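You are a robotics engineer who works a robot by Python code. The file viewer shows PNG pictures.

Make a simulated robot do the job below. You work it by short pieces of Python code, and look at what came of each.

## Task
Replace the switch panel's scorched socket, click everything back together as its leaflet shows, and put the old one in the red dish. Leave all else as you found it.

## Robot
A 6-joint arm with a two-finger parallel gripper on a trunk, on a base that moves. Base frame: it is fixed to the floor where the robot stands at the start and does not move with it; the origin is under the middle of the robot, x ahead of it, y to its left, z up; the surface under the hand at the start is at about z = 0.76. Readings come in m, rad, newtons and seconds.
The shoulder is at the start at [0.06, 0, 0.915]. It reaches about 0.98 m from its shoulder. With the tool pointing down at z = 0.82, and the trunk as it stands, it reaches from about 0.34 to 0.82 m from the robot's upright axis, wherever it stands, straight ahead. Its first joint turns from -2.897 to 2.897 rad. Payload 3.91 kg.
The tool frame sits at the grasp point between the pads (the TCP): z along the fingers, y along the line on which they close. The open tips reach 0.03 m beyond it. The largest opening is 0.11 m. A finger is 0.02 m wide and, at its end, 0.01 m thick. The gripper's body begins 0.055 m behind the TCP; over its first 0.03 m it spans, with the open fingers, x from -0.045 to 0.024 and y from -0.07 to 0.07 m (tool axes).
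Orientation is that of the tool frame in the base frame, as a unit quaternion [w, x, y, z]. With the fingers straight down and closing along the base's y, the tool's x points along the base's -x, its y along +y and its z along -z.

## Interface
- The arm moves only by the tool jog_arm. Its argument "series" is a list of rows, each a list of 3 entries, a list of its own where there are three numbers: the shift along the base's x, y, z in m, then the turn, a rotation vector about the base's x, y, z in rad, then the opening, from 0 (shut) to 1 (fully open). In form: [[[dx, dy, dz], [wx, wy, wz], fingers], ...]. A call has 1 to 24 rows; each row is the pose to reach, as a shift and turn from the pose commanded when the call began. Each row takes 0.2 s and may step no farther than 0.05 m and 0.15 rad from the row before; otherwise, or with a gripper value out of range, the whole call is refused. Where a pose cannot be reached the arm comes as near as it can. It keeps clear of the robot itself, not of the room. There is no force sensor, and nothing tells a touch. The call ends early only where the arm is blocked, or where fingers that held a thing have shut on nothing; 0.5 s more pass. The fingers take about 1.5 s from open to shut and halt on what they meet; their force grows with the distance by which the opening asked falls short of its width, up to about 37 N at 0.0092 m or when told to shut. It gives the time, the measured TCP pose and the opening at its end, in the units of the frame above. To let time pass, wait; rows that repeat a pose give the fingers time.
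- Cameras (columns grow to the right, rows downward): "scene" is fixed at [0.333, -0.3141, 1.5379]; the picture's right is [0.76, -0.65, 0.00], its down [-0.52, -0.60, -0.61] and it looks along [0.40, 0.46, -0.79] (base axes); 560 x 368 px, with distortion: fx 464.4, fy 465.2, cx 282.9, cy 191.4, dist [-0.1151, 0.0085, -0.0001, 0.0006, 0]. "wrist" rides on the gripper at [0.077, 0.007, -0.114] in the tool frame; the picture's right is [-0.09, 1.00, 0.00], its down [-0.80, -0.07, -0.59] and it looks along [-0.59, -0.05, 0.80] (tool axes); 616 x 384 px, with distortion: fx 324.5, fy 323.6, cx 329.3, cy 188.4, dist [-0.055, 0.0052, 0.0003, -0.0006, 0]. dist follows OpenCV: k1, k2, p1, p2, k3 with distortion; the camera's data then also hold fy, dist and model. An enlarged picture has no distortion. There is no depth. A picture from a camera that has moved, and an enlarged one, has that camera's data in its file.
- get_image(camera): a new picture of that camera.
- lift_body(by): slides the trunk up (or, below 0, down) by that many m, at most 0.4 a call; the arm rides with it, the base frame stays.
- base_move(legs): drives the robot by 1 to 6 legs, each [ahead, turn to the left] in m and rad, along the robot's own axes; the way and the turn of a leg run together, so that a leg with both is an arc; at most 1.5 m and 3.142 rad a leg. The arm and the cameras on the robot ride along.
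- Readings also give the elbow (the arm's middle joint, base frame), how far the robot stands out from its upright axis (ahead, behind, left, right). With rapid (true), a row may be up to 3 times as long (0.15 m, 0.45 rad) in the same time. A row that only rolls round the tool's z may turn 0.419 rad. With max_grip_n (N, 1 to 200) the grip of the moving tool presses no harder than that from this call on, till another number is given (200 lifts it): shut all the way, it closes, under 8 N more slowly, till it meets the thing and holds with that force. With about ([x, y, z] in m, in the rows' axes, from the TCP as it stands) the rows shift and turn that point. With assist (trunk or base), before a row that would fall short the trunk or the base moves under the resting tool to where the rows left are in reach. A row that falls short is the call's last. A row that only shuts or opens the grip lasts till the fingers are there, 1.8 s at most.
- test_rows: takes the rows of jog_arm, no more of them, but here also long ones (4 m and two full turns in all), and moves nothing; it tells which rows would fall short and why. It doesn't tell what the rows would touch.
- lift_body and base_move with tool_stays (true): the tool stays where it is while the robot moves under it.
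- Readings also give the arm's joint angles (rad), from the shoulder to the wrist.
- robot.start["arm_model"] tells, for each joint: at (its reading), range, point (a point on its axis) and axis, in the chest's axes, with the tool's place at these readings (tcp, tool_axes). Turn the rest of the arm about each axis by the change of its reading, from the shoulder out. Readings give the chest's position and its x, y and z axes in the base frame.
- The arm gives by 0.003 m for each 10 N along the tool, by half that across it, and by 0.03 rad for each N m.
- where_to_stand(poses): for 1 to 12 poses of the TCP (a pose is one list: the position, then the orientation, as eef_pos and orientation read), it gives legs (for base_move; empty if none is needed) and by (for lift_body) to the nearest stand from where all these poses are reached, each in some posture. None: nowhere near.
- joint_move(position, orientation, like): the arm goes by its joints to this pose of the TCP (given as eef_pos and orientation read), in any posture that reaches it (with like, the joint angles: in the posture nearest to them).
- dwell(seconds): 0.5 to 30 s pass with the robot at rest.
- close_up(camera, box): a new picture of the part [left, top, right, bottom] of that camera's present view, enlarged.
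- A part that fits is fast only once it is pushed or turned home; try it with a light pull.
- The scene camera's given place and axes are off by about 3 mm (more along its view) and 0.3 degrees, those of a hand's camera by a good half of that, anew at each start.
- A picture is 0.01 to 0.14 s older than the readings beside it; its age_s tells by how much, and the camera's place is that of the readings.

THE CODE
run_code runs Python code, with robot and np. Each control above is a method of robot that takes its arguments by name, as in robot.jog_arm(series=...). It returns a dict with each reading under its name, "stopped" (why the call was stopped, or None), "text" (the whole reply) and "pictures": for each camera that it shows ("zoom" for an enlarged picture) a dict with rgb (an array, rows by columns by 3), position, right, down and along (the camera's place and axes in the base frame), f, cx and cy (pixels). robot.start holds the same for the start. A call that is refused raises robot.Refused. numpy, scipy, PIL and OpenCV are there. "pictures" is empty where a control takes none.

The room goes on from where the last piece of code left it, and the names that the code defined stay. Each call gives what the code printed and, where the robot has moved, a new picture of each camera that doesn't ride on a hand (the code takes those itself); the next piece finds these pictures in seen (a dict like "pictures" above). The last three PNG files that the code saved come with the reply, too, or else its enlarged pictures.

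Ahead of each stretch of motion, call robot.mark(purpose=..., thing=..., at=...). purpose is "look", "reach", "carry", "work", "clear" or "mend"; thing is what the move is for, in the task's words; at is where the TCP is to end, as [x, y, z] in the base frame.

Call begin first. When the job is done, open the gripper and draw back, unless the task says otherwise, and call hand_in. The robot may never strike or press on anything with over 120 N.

Request:
begin()

```text
The code runs in /workdir/runs/start0.
time: 0.0
eef_pos: [0.4911, 0.0855, 1.05]
orientation: [0.0, 0.0, 1.0, 0.0]
opening: 0.1101
joint angles: [-0.197, 0.086, 0.0, 1.735, 0.0, 1.321, 0.197]
elbow: [0.1327, 0.0135, 1.3097]
trunk travel left (down, up): [-0.34, 0.27]
robot x, y, heading: [-0.0008, 0.0031, 0.007]
stands out: [0.537, 0.26, 0.263, 0.263]
chest position: [0.0003, 0.0005, 0.9162]
chest axes: [[1.0, 0.0, -0.0001], [0.0, 1.0, 0.0], [0.0001, 0.0, 1.0]]
at 0 s; pictures: scene
```

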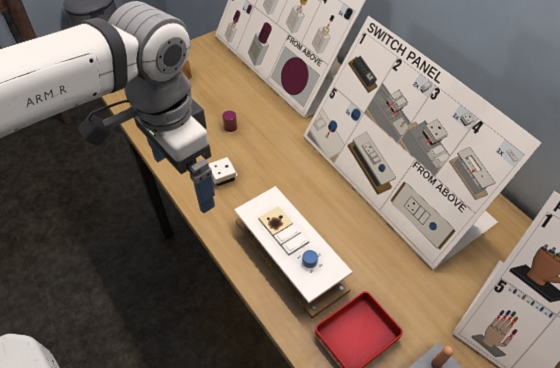

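```python
from PIL import Image
import json
print({k:(v if k not in('pictures',) else None) for k,v in robot.start.items()})
def sv(p,name):
    Image.fromarray(p['rgb']).save(name)
r=robot.close_up(camera='scene',box=[300,10,550,270]); print(r['text']); sv(r['pictures']['zoom'],'a.png')
r=robot.close_up(camera='scene',box=[220,170,380,330]); sv(r['pictures']['zoom'],'b.png')
r=robot.get_image(camera='wrist'); sv(r['pictures']['wrist'],'c.png');print({k:v for k,v in r['pictures']['wrist'].items() if k!='rgb'})
```

```text
{'stopped': None, 'text': 'time: 0.0\neef_pos: [0.4911, 0.0855, 1.05]\norientation: [0.0, 0.0, 1.0, 0.0]\nopening: 0.1101\njoint angles: [-0.197, 0.086, 0.0, 1.735, 0.0, 1.321, 0.197]\nelbow: [0.1327, 0.0135, 1.3097]\ntrunk travel left (down, up): [-0.34, 0.27]\nrobot x, y, heading: [-0.0008, 0.0031, 0.007]\nstands out: [0.537, 0.26, 0.263, 0.263]\nchest position: [0.0003, 0.0005, 0.9162]\nchest axes: [[1.0, 0.0, -0.0001], [0.0, 1.0, 0.0], [0.0001, 0.0, 1.0]]', 'time': 0.0, 'eef_pos': [0.4911, 0.0855, 1.05], 'orientation': [0.0, 0.0, 1.0, 0.0], 'opening': 0.1101, 'joint angles': [-0.197, 0.086, 0.0, 1.735, 0.0, 1.321, 0.197], 'elbow': [0.1327, 0.0135, 1.3097], 'trunk travel left (down, up)': [-0.34, 0.27], 'robot x, y, heading': [-0.0008, 0.0031, 0.007], 'stands out': [0.537, 0.26, 0.263, 0.263], 'chest position': [0.0003, 0.0005, 0.9162], 'chest axes': [[1.0, 0.0, -0.0001], [0.0, 1.0, 0.0], [0.0001, 0.0, 1.0]], 'pictures': None, 'arm_model': {'at': [-0.19722, 0.08587, 0.0, 1.73433, 0.0, 1.32121, 0.19705], 'range': [[-2.86234, 2.86234], [-1.46608, 2.05949], [0.0, 0.0], [0.03491, 2.56563], [-2.86234, 2.86234], [-2.00713, 2.00713], [-3.00197, 3.00197]], 'point': [[0.0599, 0.0, -0.1598], [0.0599, 0.0, 0.0002], [0.07, 0.002, 0.1197], [0.1305, 0.0141, 0.3954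], [0.2522, 0.0384, 0.4029], [0.4912, 0.0861, 0.3408], [0.4913, 0.0861, 0.2708]], 'axis': [[0.0001, 0.0, -1.0], [-0.1959, 0.9806, 0.0], [0.0, 0.0, 0.0], [-0.1959, 0.9806, 0.0], [0.9503, 0.1899, -0.2468], [-0.1959, 0.9806, 0.0], [0.0001, 0.0001, -1.0]], 'slides': [False, False, False, False, False, False, False], 'tcp': [0.4913, 0.0861, 0.1358], 'tool_axes': [[-1.0, -0.0001, -0.0001], [-0.0001, 1.0, 0.0001], [0.0001, 0.0001, -1.0]]}}
1.34 times; it has an f, cx and cy of its own
{'position': array([0.4155, 0.093 , 1.1632]), 'right': array([ 8.790e-02,  9.961e-01, -2.000e-04]), 'down': array([ 0.8003, -0.0706,  0.5955]), 'along': array([ 0.5932, -0.0526, -0.8034]), 'f': 324.5, 'cx': 329.3, 'cy': 188.4, 'fy': 323.6, 'dist': array([-0.055 ,  0.0052,  0.0003, -0.0006,  0.    ]), 'model': 'radial', 'age_s': 0.033}
at 0 s; pictures: a.png, b.png, c.png
```

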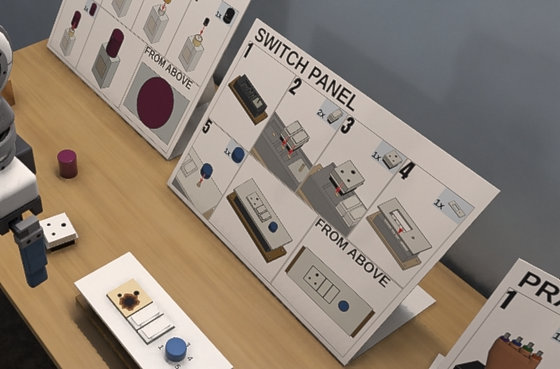

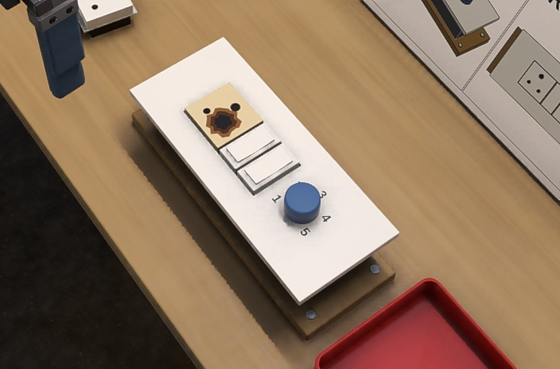

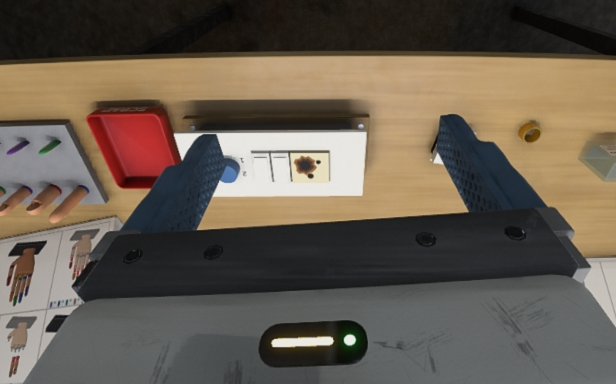

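```python
def zoom(cam,box,name,scale=2):
    r=robot.close_up(camera=cam,box=box); p=r['pictures']['zoom']
    im=Image.fromarray(p['rgb']); 
    if scale!=1: im=im.resize((im.width*scale,im.height*scale),Image.LANCZOS)
    im.save(name); return p
p=zoom('scene',[330,25,420,115],'a.png');print(p['rgb'].shape,{k:v for k,v in p.items() if k!='rgb'})
p=zoom('scene',[355,65,445,145],'b.png')
p=zoom('scene',[395,95,485,175],'c.png')
```

```text
(369, 560, 3) {'position': array([ 0.333 , -0.3141,  1.5379]), 'right': array([ 0.7592, -0.6509,  0.    ]), 'down': array([-0.5171, -0.6031, -0.6074]), 'along': array([ 0.3953,  0.4611, -0.7944]), 'f': 1827.9, 'cx': -89.9, 'cy': 670.5, 'age_s': 0.036}
at 0 s; pictures: a.png, b.png, c.png
```

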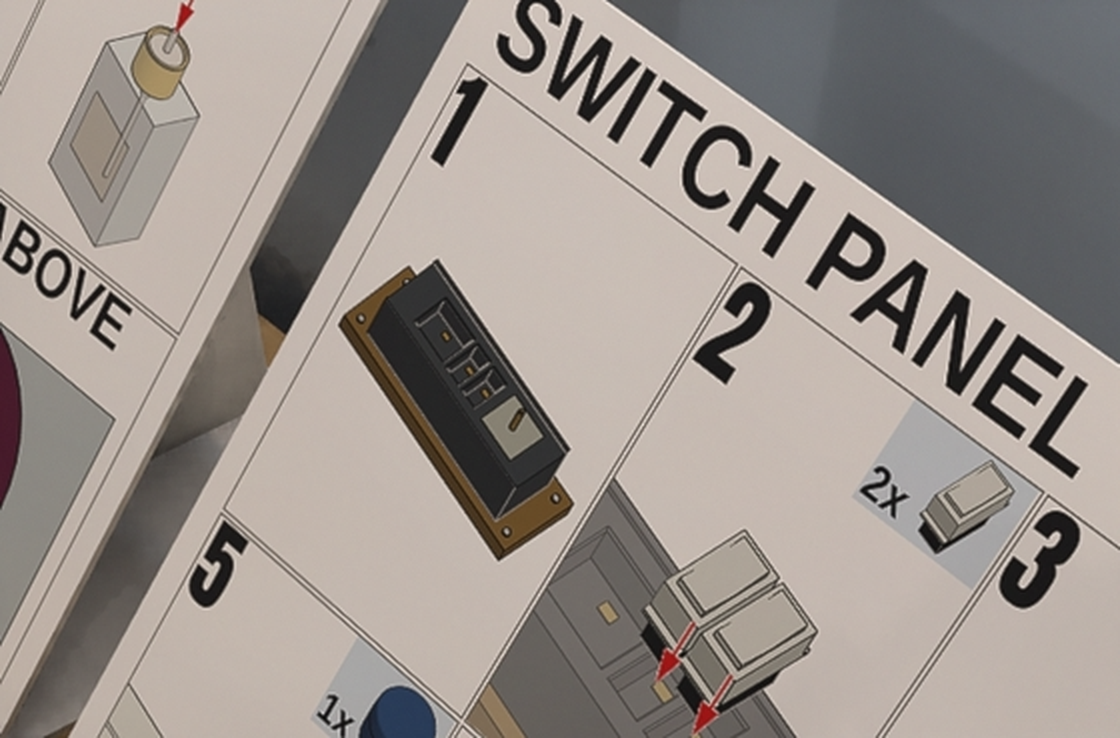

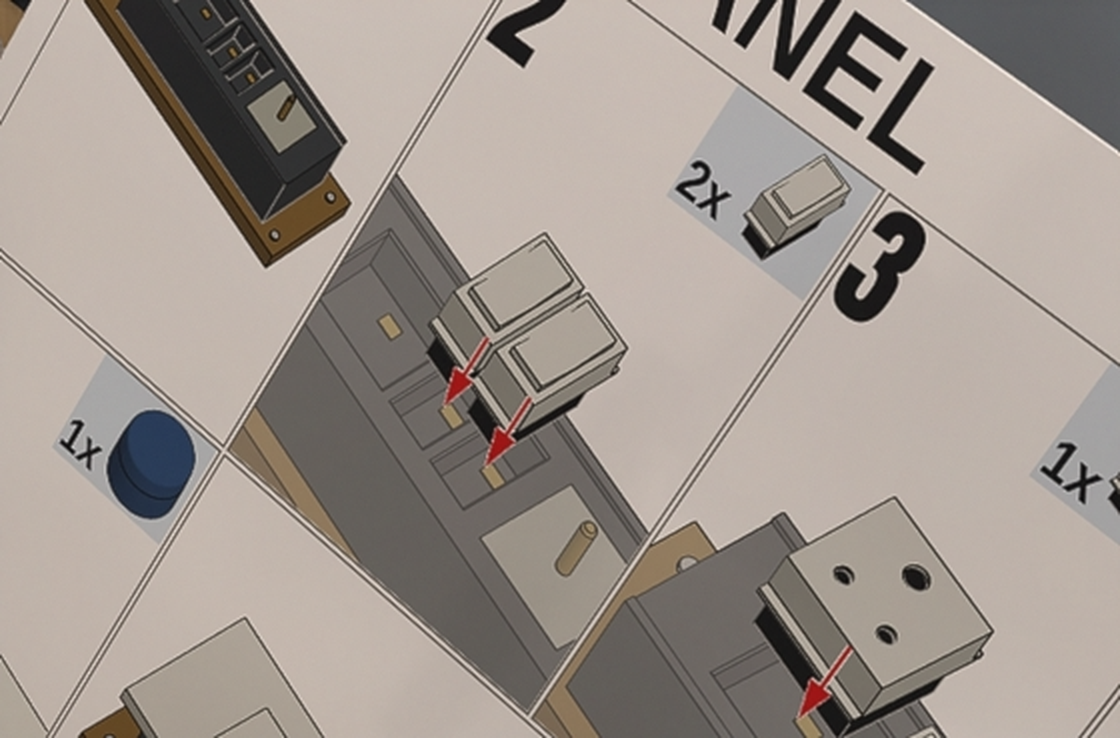

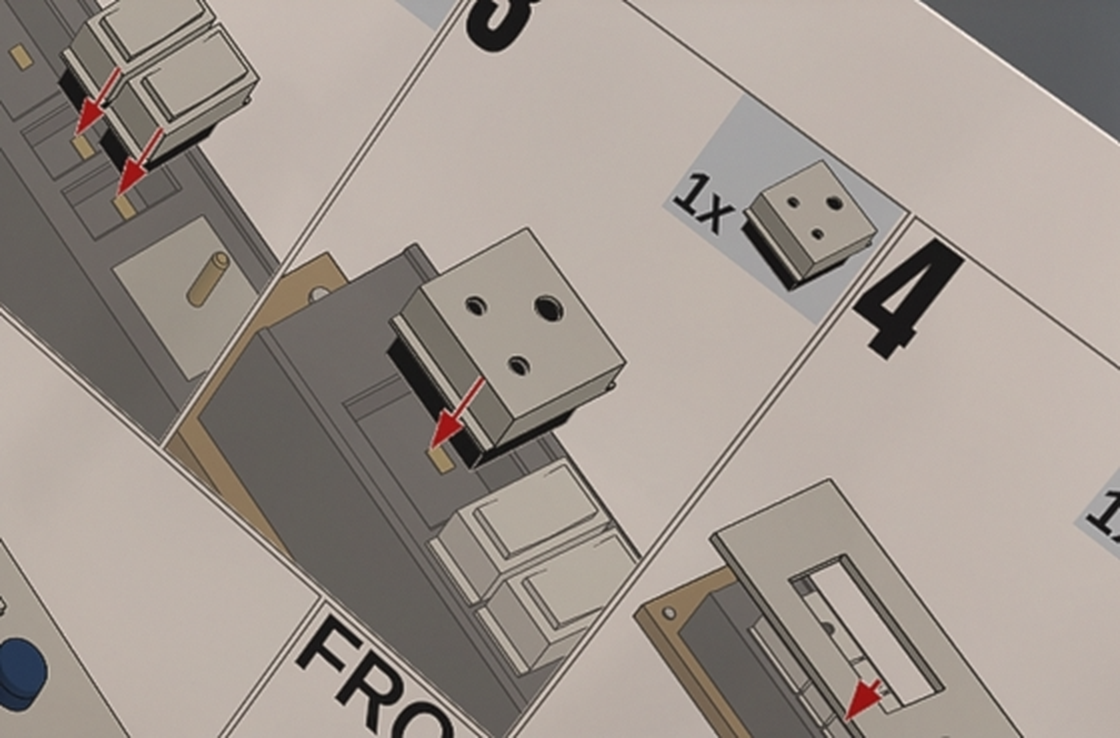

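```python
p=zoom('scene',[435,120,535,205],'a.png')
p=zoom('scene',[300,90,410,200],'b.png')
p=zoom('scene',[380,160,480,260],'c.png')
```

```text
at 0 s; pictures: a.png, b.png, c.png
```

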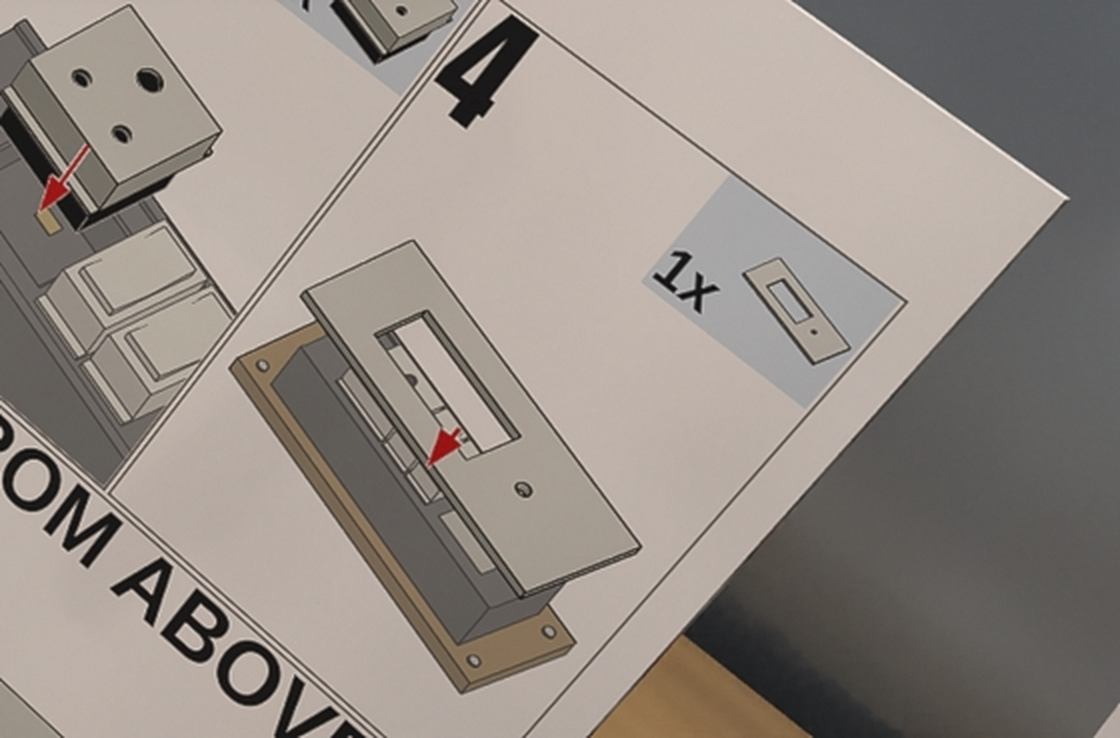

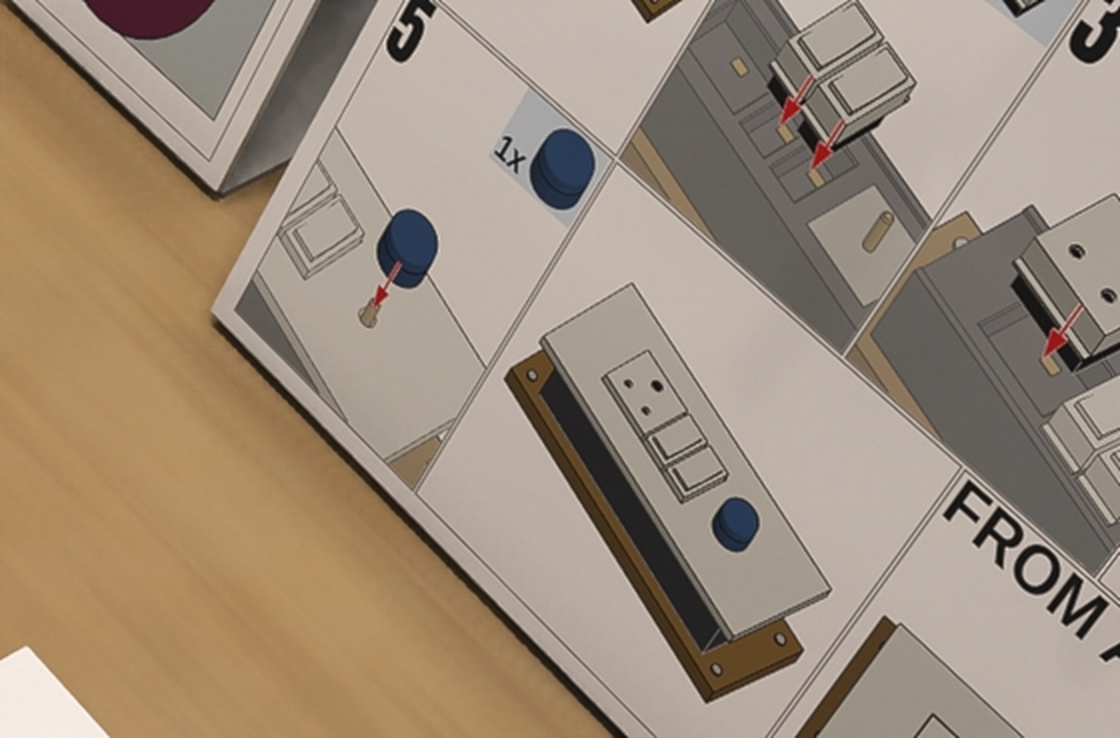

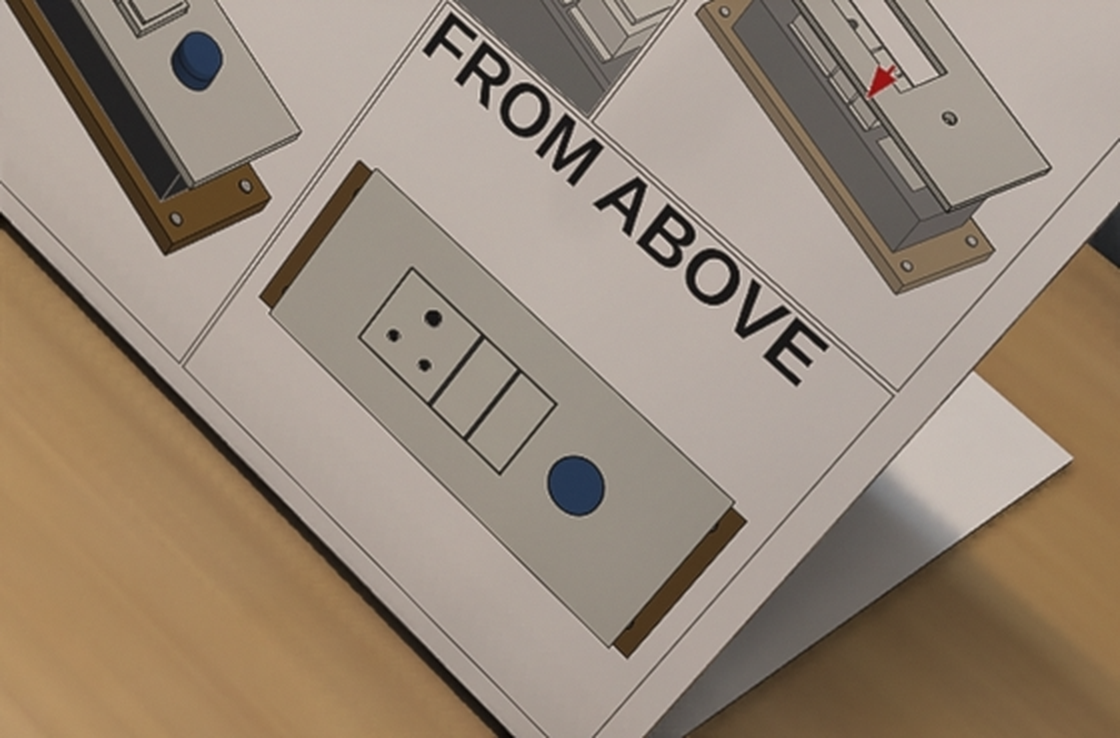

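```python
Z={}
Z['s1']=zoom('scene',[228,180,318,255],'a.png')
Z['s2']=zoom('scene',[270,240,360,322],'b.png')
Z['s3']=zoom('scene',[195,145,255,195],'c.png')
for k,p in Z.items(): print({k:v for k,v in p.items() if k!='rgb'})
```

```text
{'position': array([ 0.333 , -0.3141,  1.5379]), 'right': array([ 0.7592, -0.6509,  0.    ]), 'down': array([-0.5171, -0.6031, -0.6074]), 'along': array([ 0.3953,  0.4611, -0.7944]), 'f': 2282.2, 'cx': 328.8, 'cy': 55.8, 'age_s': 0.036}
{'position': array([ 0.333 , -0.3141,  1.5379]), 'right': array([ 0.7592, -0.6509,  0.    ]), 'down': array([-0.5171, -0.6031, -0.6074]), 'along': array([ 0.3953,  0.4611, -0.7944]), 'f': 2055.9, 'cx': 136.1, 'cy': -215.4, 'age_s': 0.036}
{'position': array([ 0.333 , -0.3141,  1.5379]), 'right': array([ 0.7592, -0.6509,  0.    ]), 'down': array([-0.5171, -0.6031, -0.6074]), 'along': array([ 0.3953,  0.4611, -0.7944]), 'f': 3413.1, 'cx': 707.5, 'cy': 342.2, 'age_s': 0.036}
at 0 s; pictures: a.png, b.png, c.png
```

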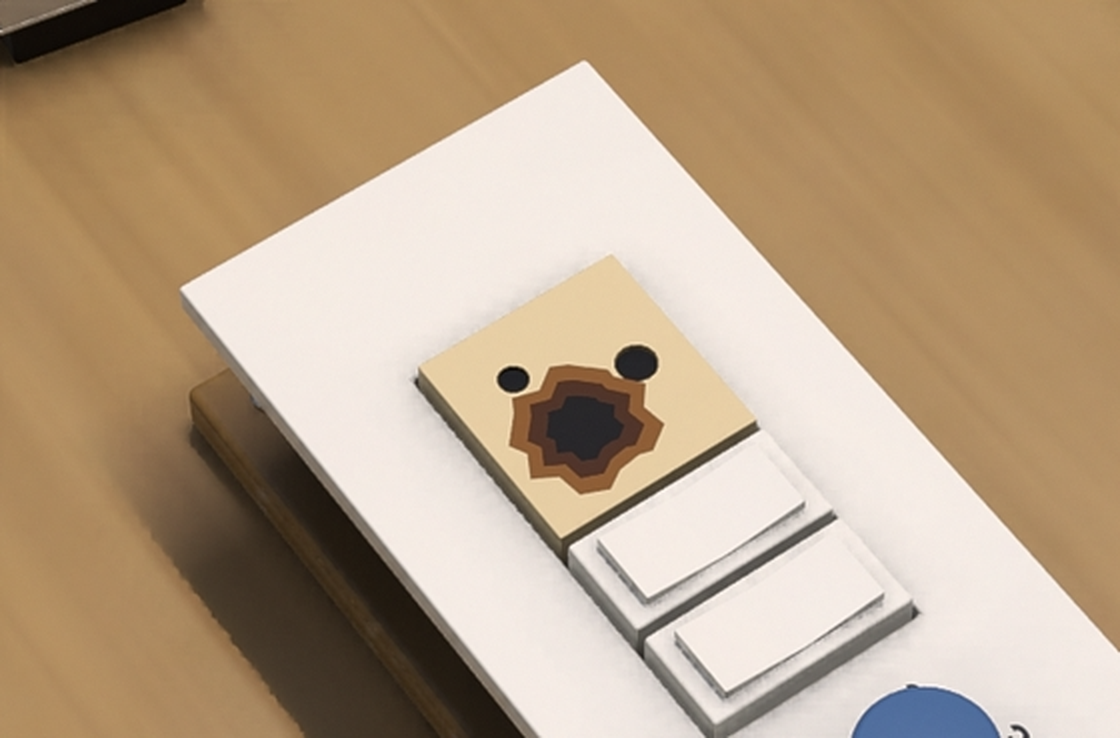

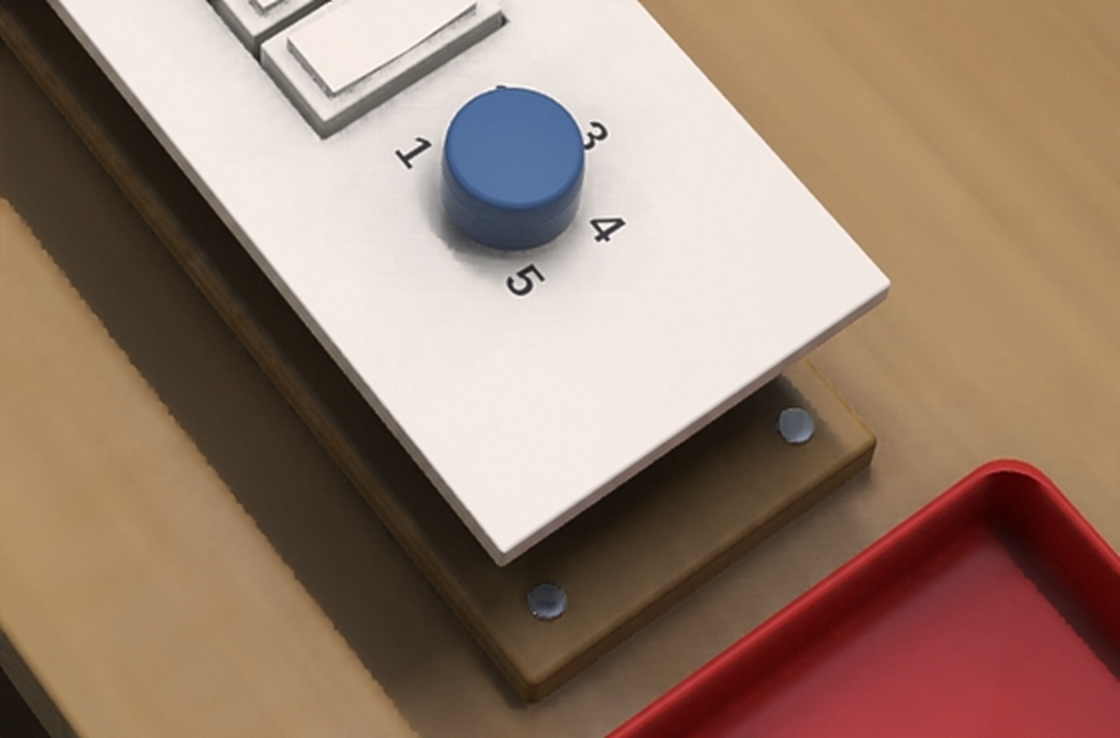

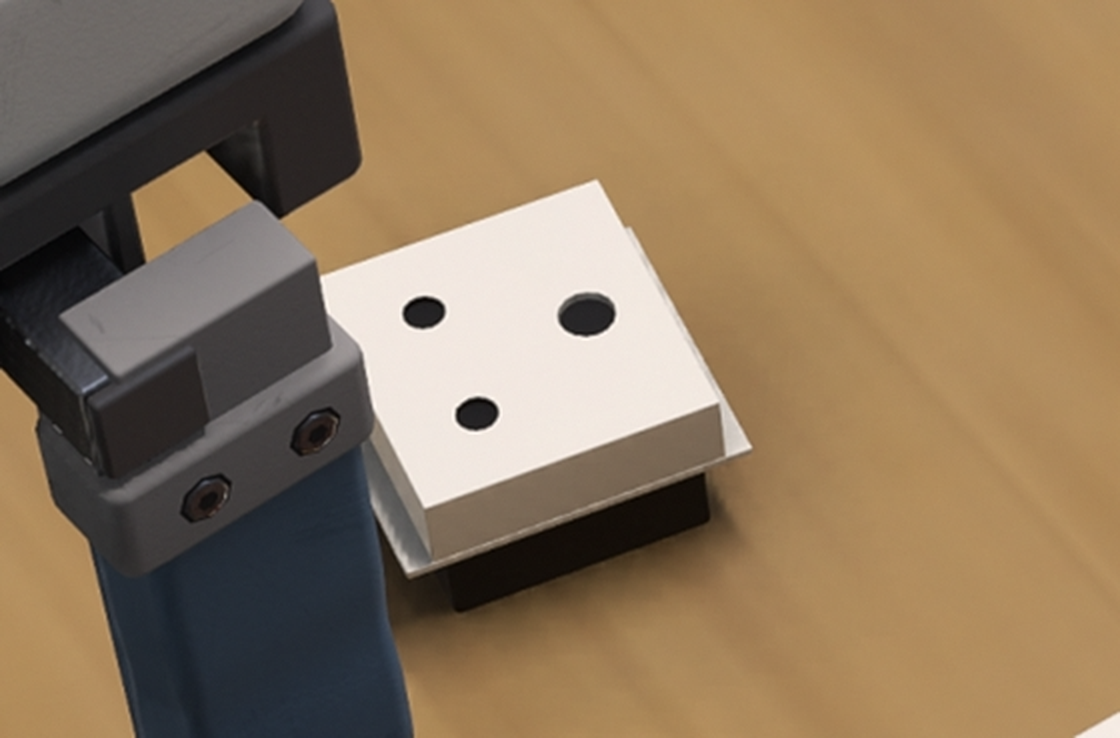

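```python
Z['w1']=zoom('wrist',[260,105,390,205],'a.png')
Z['w2']=zoom('wrist',[160,105,290,205],'b.png')
Z['w3']=zoom('wrist',[400,90,616,230],'c.png')
for k,p in Z.items(): print({k:v for k,v in p.items() if k!='rgb'})
```

```text
{'position': array([ 0.333 , -0.3141,  1.5379]), 'right': array([ 0.7592, -0.6509,  0.    ]), 'down': array([-0.5171, -0.6031, -0.6074]), 'along': array([ 0.3953,  0.4611, -0.7944]), 'f': 2282.2, 'cx': 328.8, 'cy': 55.8, 'age_s': 0.036}
{'position': array([ 0.333 , -0.3141,  1.5379]), 'right': array([ 0.7592, -0.6509,  0.    ]), 'down': array([-0.5171, -0.6031, -0.6074]), 'along': array([ 0.3953,  0.4611, -0.7944]), 'f': 2055.9, 'cx': 136.1, 'cy': -215.4, 'age_s': 0.036}
{'position': array([ 0.333 , -0.3141,  1.5379]), 'right': array([ 0.7592, -0.6509,  0.    ]), 'down': array([-0.5171, -0.6031, -0.6074]), 'along': array([ 0.3953,  0.4611, -0.7944]), 'f': 3413.1, 'cx': 707.5, 'cy': 342.2, 'age_s': 0.036}
{'position': array([0.4155, 0.093 , 1.1632]), 'right': array([ 8.790e-02,  9.961e-01, -2.000e-04]), 'down': array([ 0.8003, -0.0706,  0.5955]), 'along': array([ 0.5932, -0.0526, -0.8034]), 'f': 1239.1, 'cx': 324.3, 'cy': 321.1, 'age_s': 0.033}
{'position': array([0.4155, 0.093 , 1.1632]), 'right': array([ 8.790e-02,  9.961e-01, -2.000e-04]), 'down': array([ 0.8003, -0.0706,  0.5955]), 'along': array([ 0.5932, -0.0526, -0.8034]), 'f': 1223.3, 'cx': 706.9, 'cy': 321.3, 'age_s': 0.033}
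{'position': array([0.4155, 0.093 , 1.1632]), 'right': array([ 8.790e-02,  9.961e-01, -2.000e-04]), 'down': array([ 0.8003, -0.0706,  0.5955]), 'along': array([ 0.5932, -0.0526, -0.8034]), 'f': 847.2, 'cx': -178.9, 'cy': 271.2, 'age_s': 0.033}
at 0 s; pictures: a.png, b.png, c.png
```

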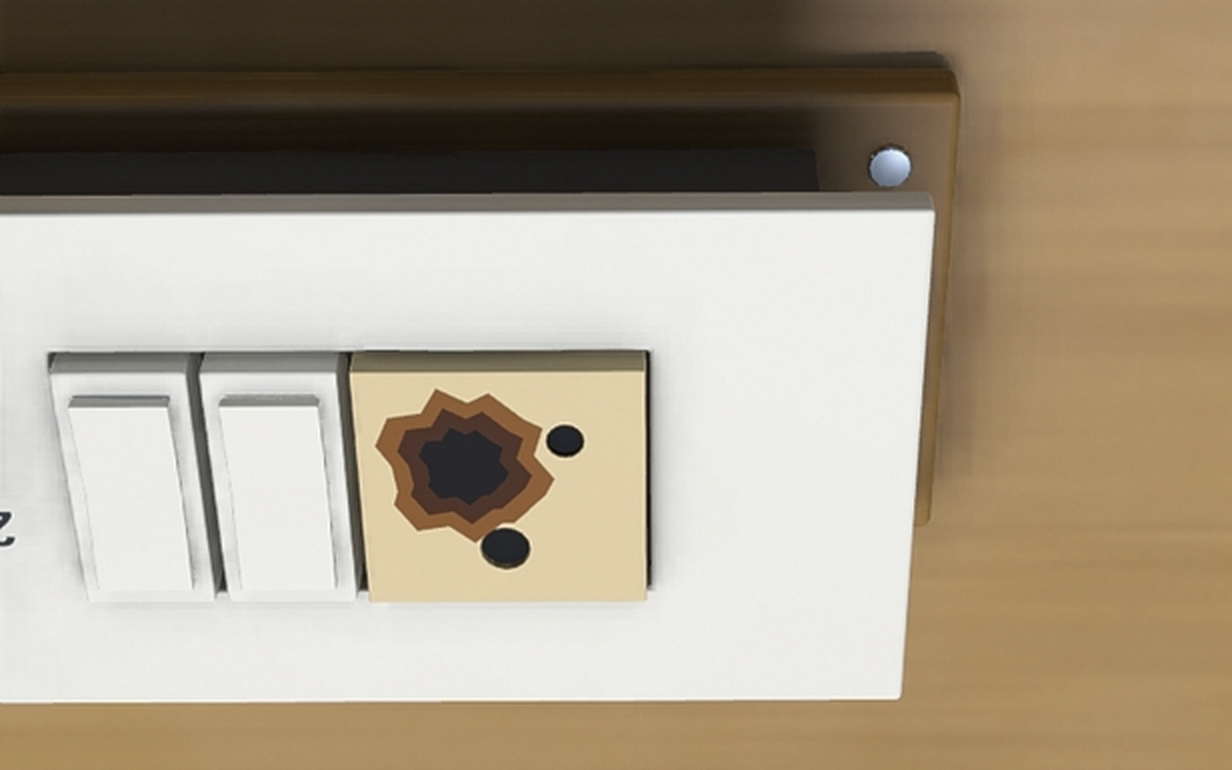

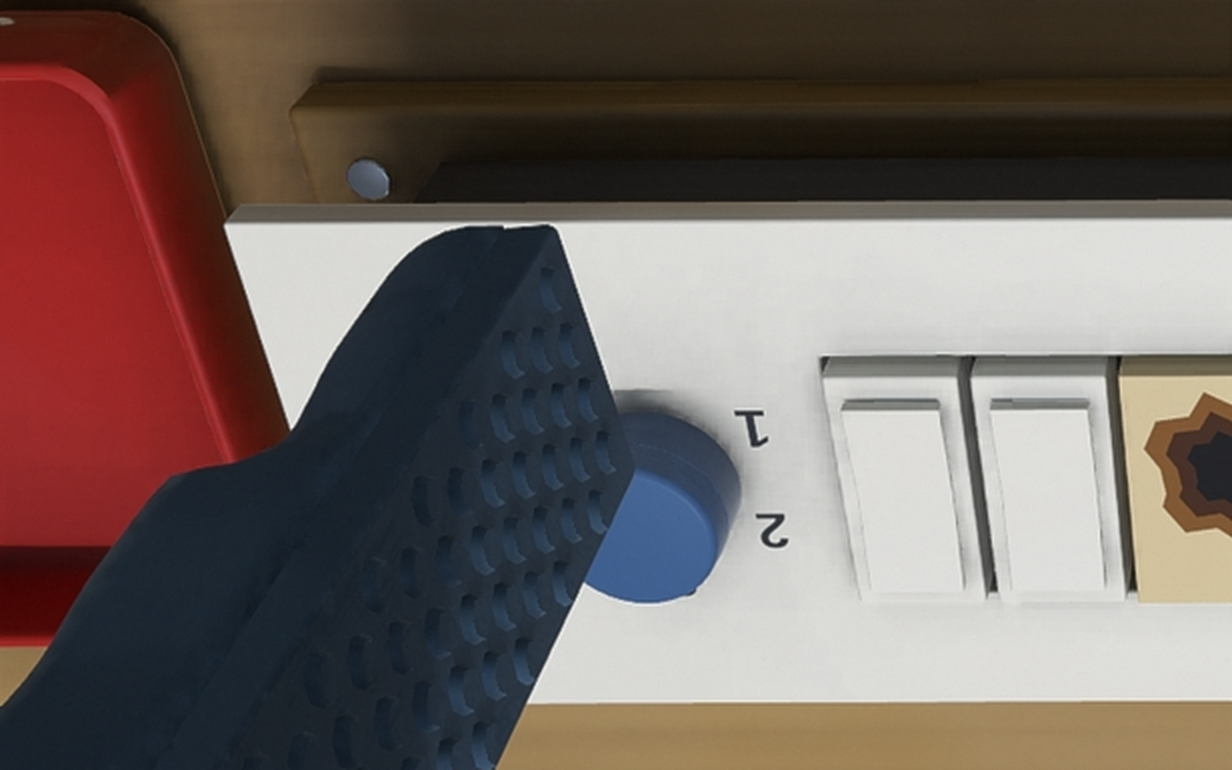

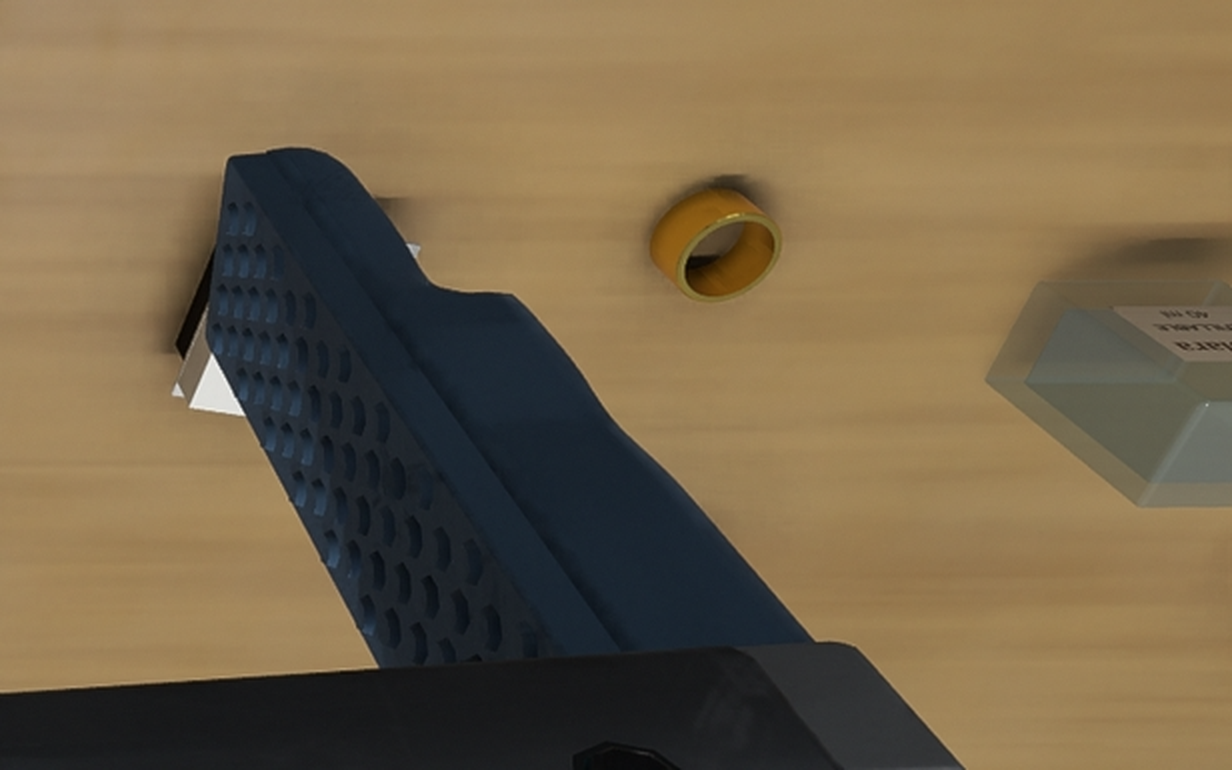

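```python
np.set_printoptions(precision=4,suppress=True)
def ray(p,uv,scale=2):
    u=(uv[0]+0.5)/scale-0.5; v=(uv[1]+0.5)/scale-0.5
    if 'dist' in p and p['dist'] is not None:
        import cv2
        K=np.array([[p['f'],0,p['cx']],[0,p.get('fy',p['f']),p['cy']],[0,0,1]])
        x,y=cv2.undistortPoints(np.array([[[u,v]]],float),K,np.array(p['dist'],float))[0,0]
    else:
        x=(u-p['cx'])/p['f']; y=(v-p['cy'])/p['f']
    d=p['along']+x*p['right']+y*p['down']
    return np.array(p['position']),d/np.linalg.norm(d)
def tri(*rs):
    A=np.zeros((3,3));b=np.zeros(3)
    for o,d in rs:
        M=np.eye(3)-np.outer(d,d);A+=M;b+=M@o
    x=np.linalg.solve(A,b)
    return x,[round(1000*np.linalg.norm(np.cross(x-o,d)),2) for o,d in rs]
def onz(r,z):
    o,d=r; return o+d*(z-o[2])/d[2]
def proj(p,X,scale=2):
    d=np.array(X)-p['position']; z=d@p['along']
    u=p['cx']+p['f']*(d@p['right'])/z; v=p['cy']+p['f']*(d@p['down'])/z
    return np.array([(u+.5)*scale-.5,(v+.5)*scale-.5])
pts={'A':(('s1',(181,289)),('w1',(934,211))),'B':(('s1',(585,60)),('w1',(901,698))),'D':(('s2',(505,553)),('w2',(225,224))),
's-+':(('s1',(418,367)),('w1',(644,371))),'s++':(('s1',(612,254)),('w1',(646,600))),'s+-':(('s1',(757,421)),('w1',(371,601))),'s--':(('s1',(563,540)),('w1',(351,372))),
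'h1':(('s1',(513,379)),('w1',(565,441))),'h2':(('s1',(636,362)),('w1',(505,548))),'screw':(('s2',(547,601)),('w2',(368,178))),
'knobtop':(('s2',(514,146)),('w2',(643,534))),'board-+':(('s1',(190,390)),('w1',(960,95))),'board--':(('s2',(533,685)),('w2',(290,110))),}
for k,v in pts.items():
    print(k,*tri(*[ray(Z[n],uv) for n,uv in v]))
```

```text
A [0.586  0.1205 0.8336] [np.float64(1.77), np.float64(1.77)]
B [0.68   0.114  0.8301] [np.float64(2.66), np.float64(2.66)]
D [ 0.5702 -0.1022  0.8265] [np.float64(0.88), np.float64(0.88)]
s-+ [0.6075 0.0758 0.8366] [np.float64(1.84), np.float64(1.84)]
s++ [0.6517 0.0724 0.8351] [np.float64(2.28), np.float64(2.28)]
s+- [0.6486 0.0272 0.8336] [np.float64(1.9), np.float64(1.9)]
s-- [0.605  0.0308 0.8341] [np.float64(1.61), np.float64(1.61)]
h1 [0.6193 0.0625 0.8361] [np.float64(1.93), np.float64(1.93)]
h2 [0.6391 0.0507 0.8354] [np.float64(2.14), np.float64(2.14)]
screw [ 0.585  -0.1012  0.7806] [np.float64(0.96), np.float64(0.96)]
knobtop [ 0.6218 -0.0473  0.8428] [np.float64(1.5), np.float64(1.5)]
board-+ [0.5895 0.1289 0.7867] [np.float64(1.8), np.float64(1.8)]
board-- [ 0.5723 -0.1112  0.7783] [np.float64(0.68), np.float64(0.68)]
at 0 s; pictures: none, as the robot has not moved
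```

```python
import cv2
from PIL import ImageDraw
def topdown(p,z,xr,yr,res=0.001):
    xs=np.arange(xr[1],xr[0],-res); ys=np.arange(yr[1],yr[0],-res)
    X,Y=np.meshgrid(xs,ys,indexing='ij')
    P=np.stack([X,Y,np.full_like(X,z)],-1)-p['position']
    zz=P@p['along']; x=P@p['right']/zz; y=P@p['down']/zz
    if p.get('dist') is not None:
        k1,k2,p1,p2,k3=p['dist']; r2=x*x+y*y; f=1+k1*r2+k2*r2*r2
        x,y=x*f+2*p1*x*y+p2*(r2+2*x*x), y*f+p1*(r2+2*y*y)+2*p2*x*y
    u=p['cx']+p['f']*x; v=p['cy']+p.get('fy',p['f'])*y
    im=Image.fromarray(cv2.remap(p['rgb'],u.astype('f'),v.astype('f'),cv2.INTER_CUBIC))
    d=ImageDraw.Draw(im)
    for gx in np.arange(np.ceil(xr[0]*20)/20,xr[1],0.05):
        r=(xr[1]-gx)/res; d.line([(0,r),(im.width,r)],fill=(0,255,0)); d.text((2,r),'%.2f'%gx)
    for gy in np.arange(np.ceil(yr[0]*20)/20,yr[1],0.05):
        c=(yr[1]-gy)/res; d.line([(c,0),(c,im.height)],fill=(0,255,0)); d.text((c+2,2),'%.2f'%gy)
    return im
S0=robot.get_image(camera='scene')['pictures']['scene']; W0=robot.get_image(camera='wrist')['pictures']['wrist']
topdown(S0,0.765,(0.45,1.0),(-0.4,0.65)).save('a.png')
topdown(W0,0.765,(0.45,1.0),(-0.4,0.65)).save('b.png')
Z['s4']=zoom('scene',[100,20,320,230],'c.png')
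```

```text
at 0 s; pictures: a.png, b.png, c.png
```

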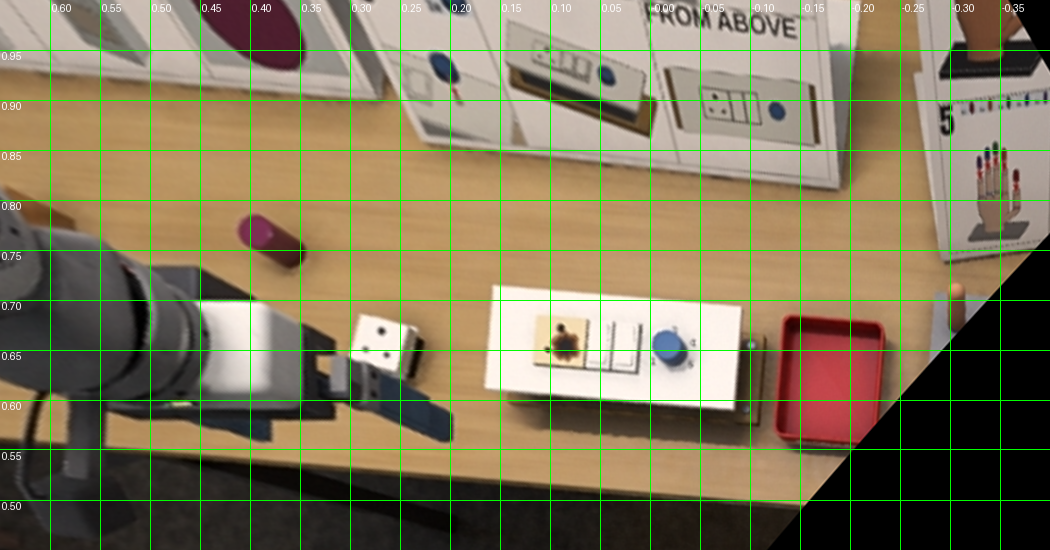

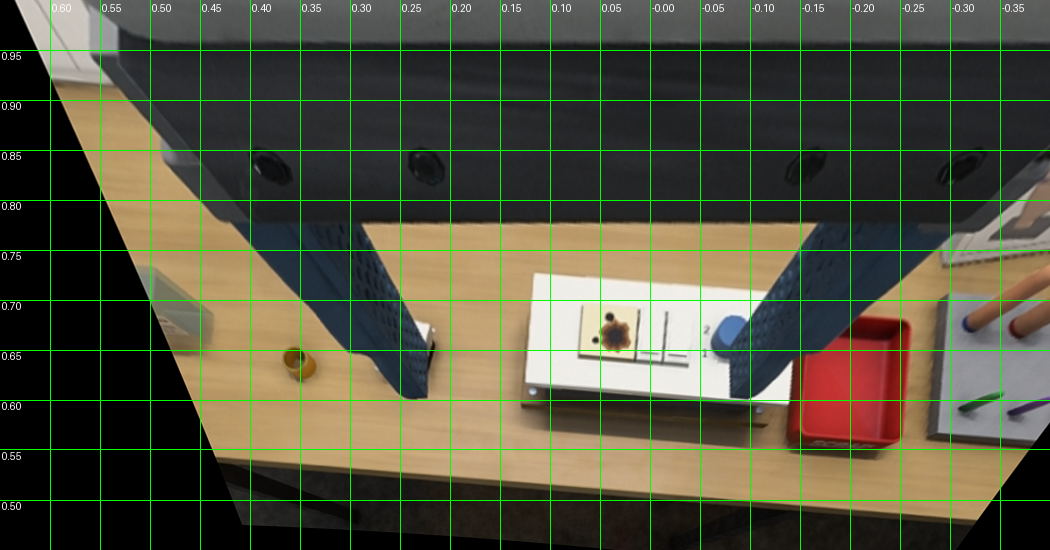

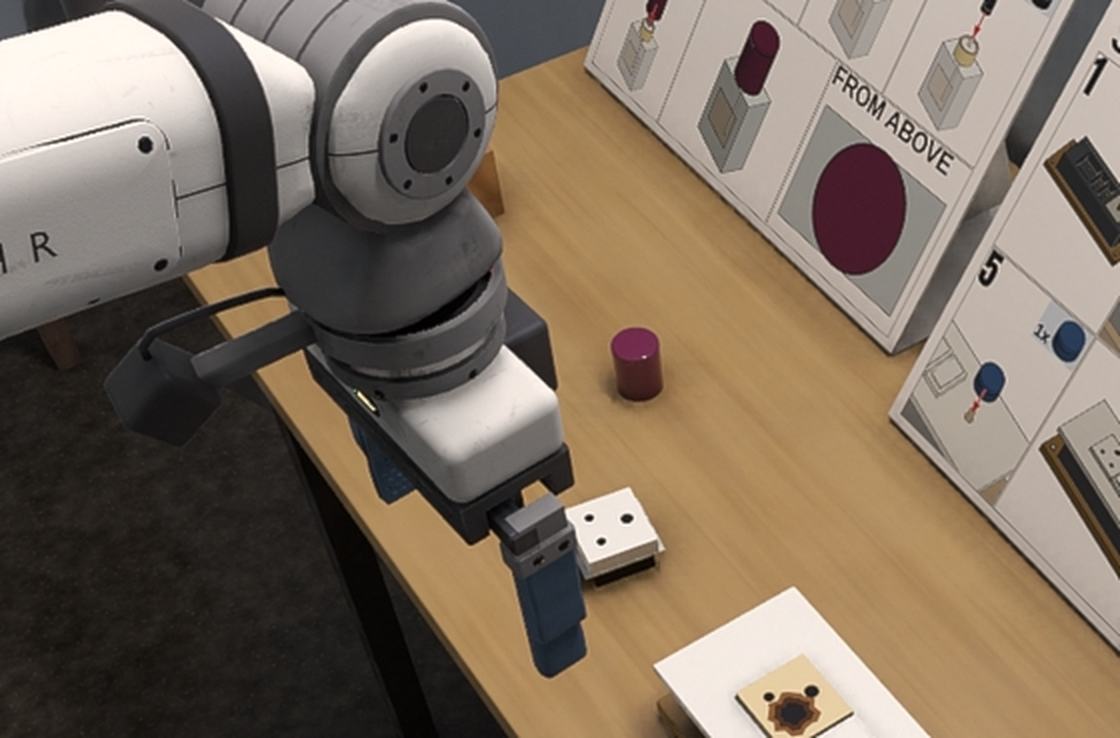

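```python
Z['wfL']=zoom('wrist',[150,120,260,200],'a.png')
Z['wfR']=zoom('wrist',[410,100,520,180],'b.png')
Z['sf']=zoom('scene',[140,115,230,220],'c.png')
for k in ['wfL','wfR','sf']: print({k:v for k,v in Z[k].items() if k!='rgb'})
```

```text
{'position': array([0.4155, 0.093 , 1.1632]), 'right': array([ 0.0879,  0.9961, -0.0002]), 'down': array([ 0.8003, -0.0706,  0.5955]), 'along': array([ 0.5932, -0.0526, -0.8034]), 'f': 1529.0, 'cx': 901.8, 'cy': 329.6, 'age_s': 0.033}
{'position': array([0.4155, 0.093 , 1.1632]), 'right': array([ 0.0879,  0.9961, -0.0002]), 'down': array([ 0.8003, -0.0706,  0.5955]), 'along': array([ 0.5932, -0.0526, -0.8034]), 'f': 1516.9, 'cx': -338.5, 'cy': 424.6, 'age_s': 0.033}
{'position': array([ 0.333 , -0.3141,  1.5379]), 'right': array([ 0.7592, -0.6509,  0.    ]), 'down': array([-0.5171, -0.6031, -0.6074]), 'along': array([ 0.3953,  0.4611, -0.7944]), 'f': 1612.4, 'cx': 623.7, 'cy': 268.7, 'age_s': 0.036}
at 0 s; pictures: a.png, b.png, c.png
```

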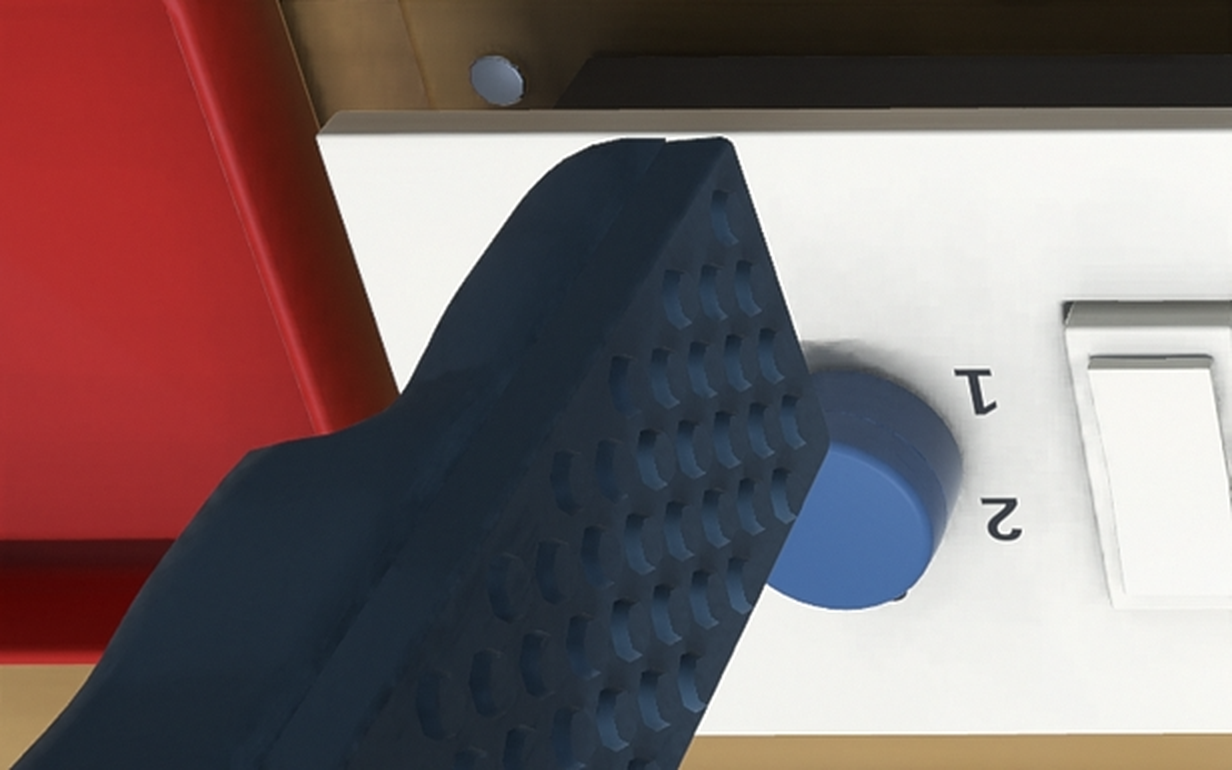

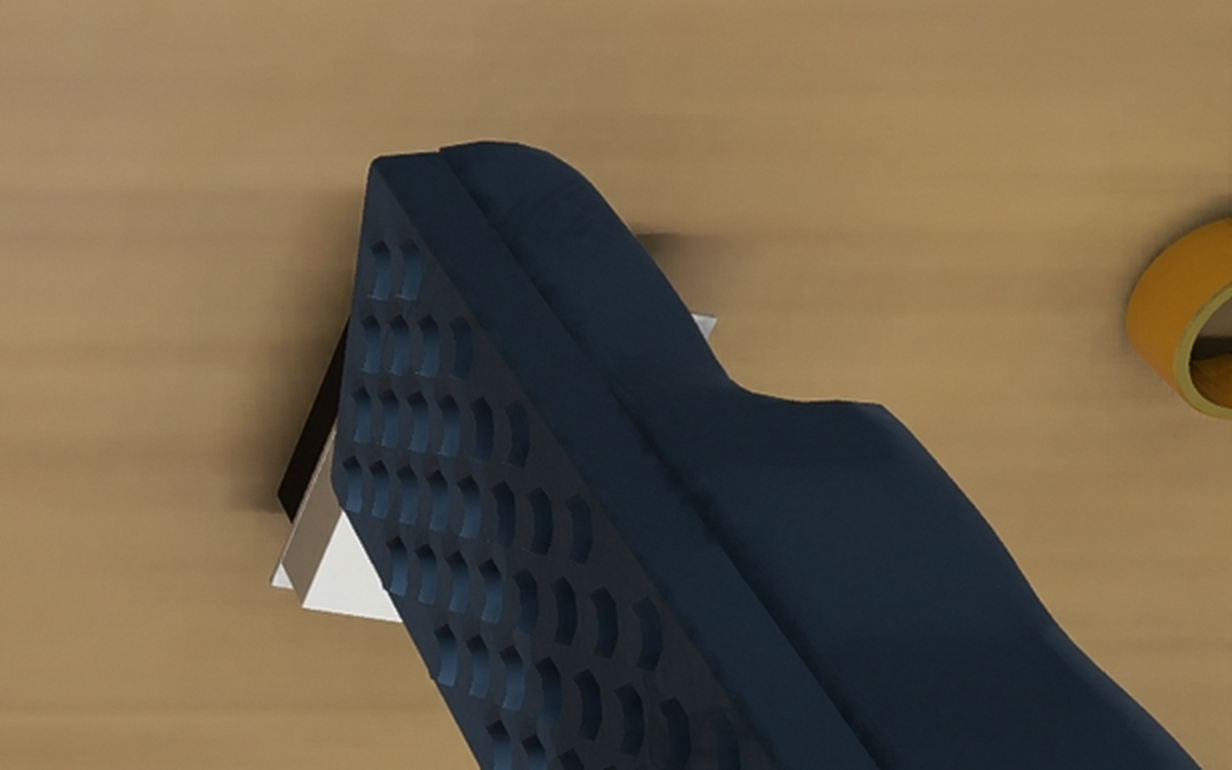

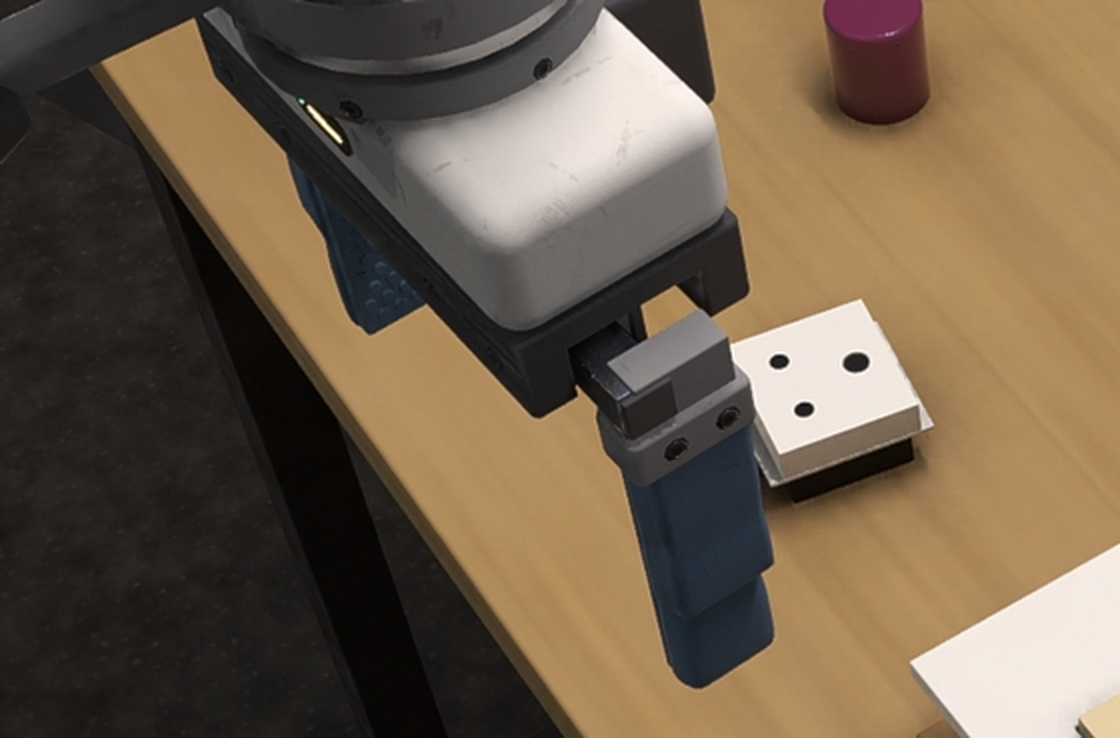

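```python
from scipy.spatial.transform import Rotation as Rot
def onplane(r,n,c):
    o,d=r;n=np.array(n); return o+d*(c-o@n)/(d@n)
tcp0=np.array(robot.start['eef_pos'])
for n,uv,s in [('wfL',(731,134),-1),('wfL',(831,441),-1),('wfR',(370,156),1),('wfR',(330,490),1),('sf',(371,334),1)]:
    print(n,onplane(ray(Z[n],uv),[0,1,0],tcp0[1]+s*0.055)-tcp0, onz(ray(Z[n],uv),1.02)-tcp0)
R0=Rot.from_quat([0,1,0,0])
def Ryaw(deg): return Rot.from_euler('z',deg,degrees=True)*R0
def q(R):
    x=R.as_quat(); return [float(x[3]),float(x[0]),float(x[1]),float(x[2])]
for P in [(0.622,-0.047,0.86),(0.745,-0.06,0.795),(0.757,0.16,0.79),(0.757,0.16,0.92),(0.64,0.25,0.81),(0.61,-0.18,0.82)]:
    r=robot.test_rows(series=[[list(np.array(P)-tcp0),[0,0,np.radians(-94)],1.0]]); print(P,r['text'])
```

```text
wfL [-0.0075 -0.055  -0.0319] [-0.0084 -0.0542 -0.03  ]
wfL [ 0.0115 -0.055  -0.0318] [ 0.0104 -0.0542 -0.03  ]
wfR [-0.0075  0.055  -0.0321] [-0.0085  0.0543 -0.03  ]
wfR [ 0.0119  0.055  -0.0318] [ 0.0108  0.0544 -0.03  ]
sf [-0.0092  0.055  -0.0203] [-0.0063  0.0637 -0.03  ]
(0.622, -0.047, 0.86) every row is in reach
(0.745, -0.06, 0.795) every row is in reach
(0.757, 0.16, 0.79) every row is in reach
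(0.757, 0.16, 0.92) every row is in reach
(0.64, 0.25, 0.81) every row is in reach
(0.61, -0.18, 0.82) every row is in reach
at 0 s; pictures: scene
```

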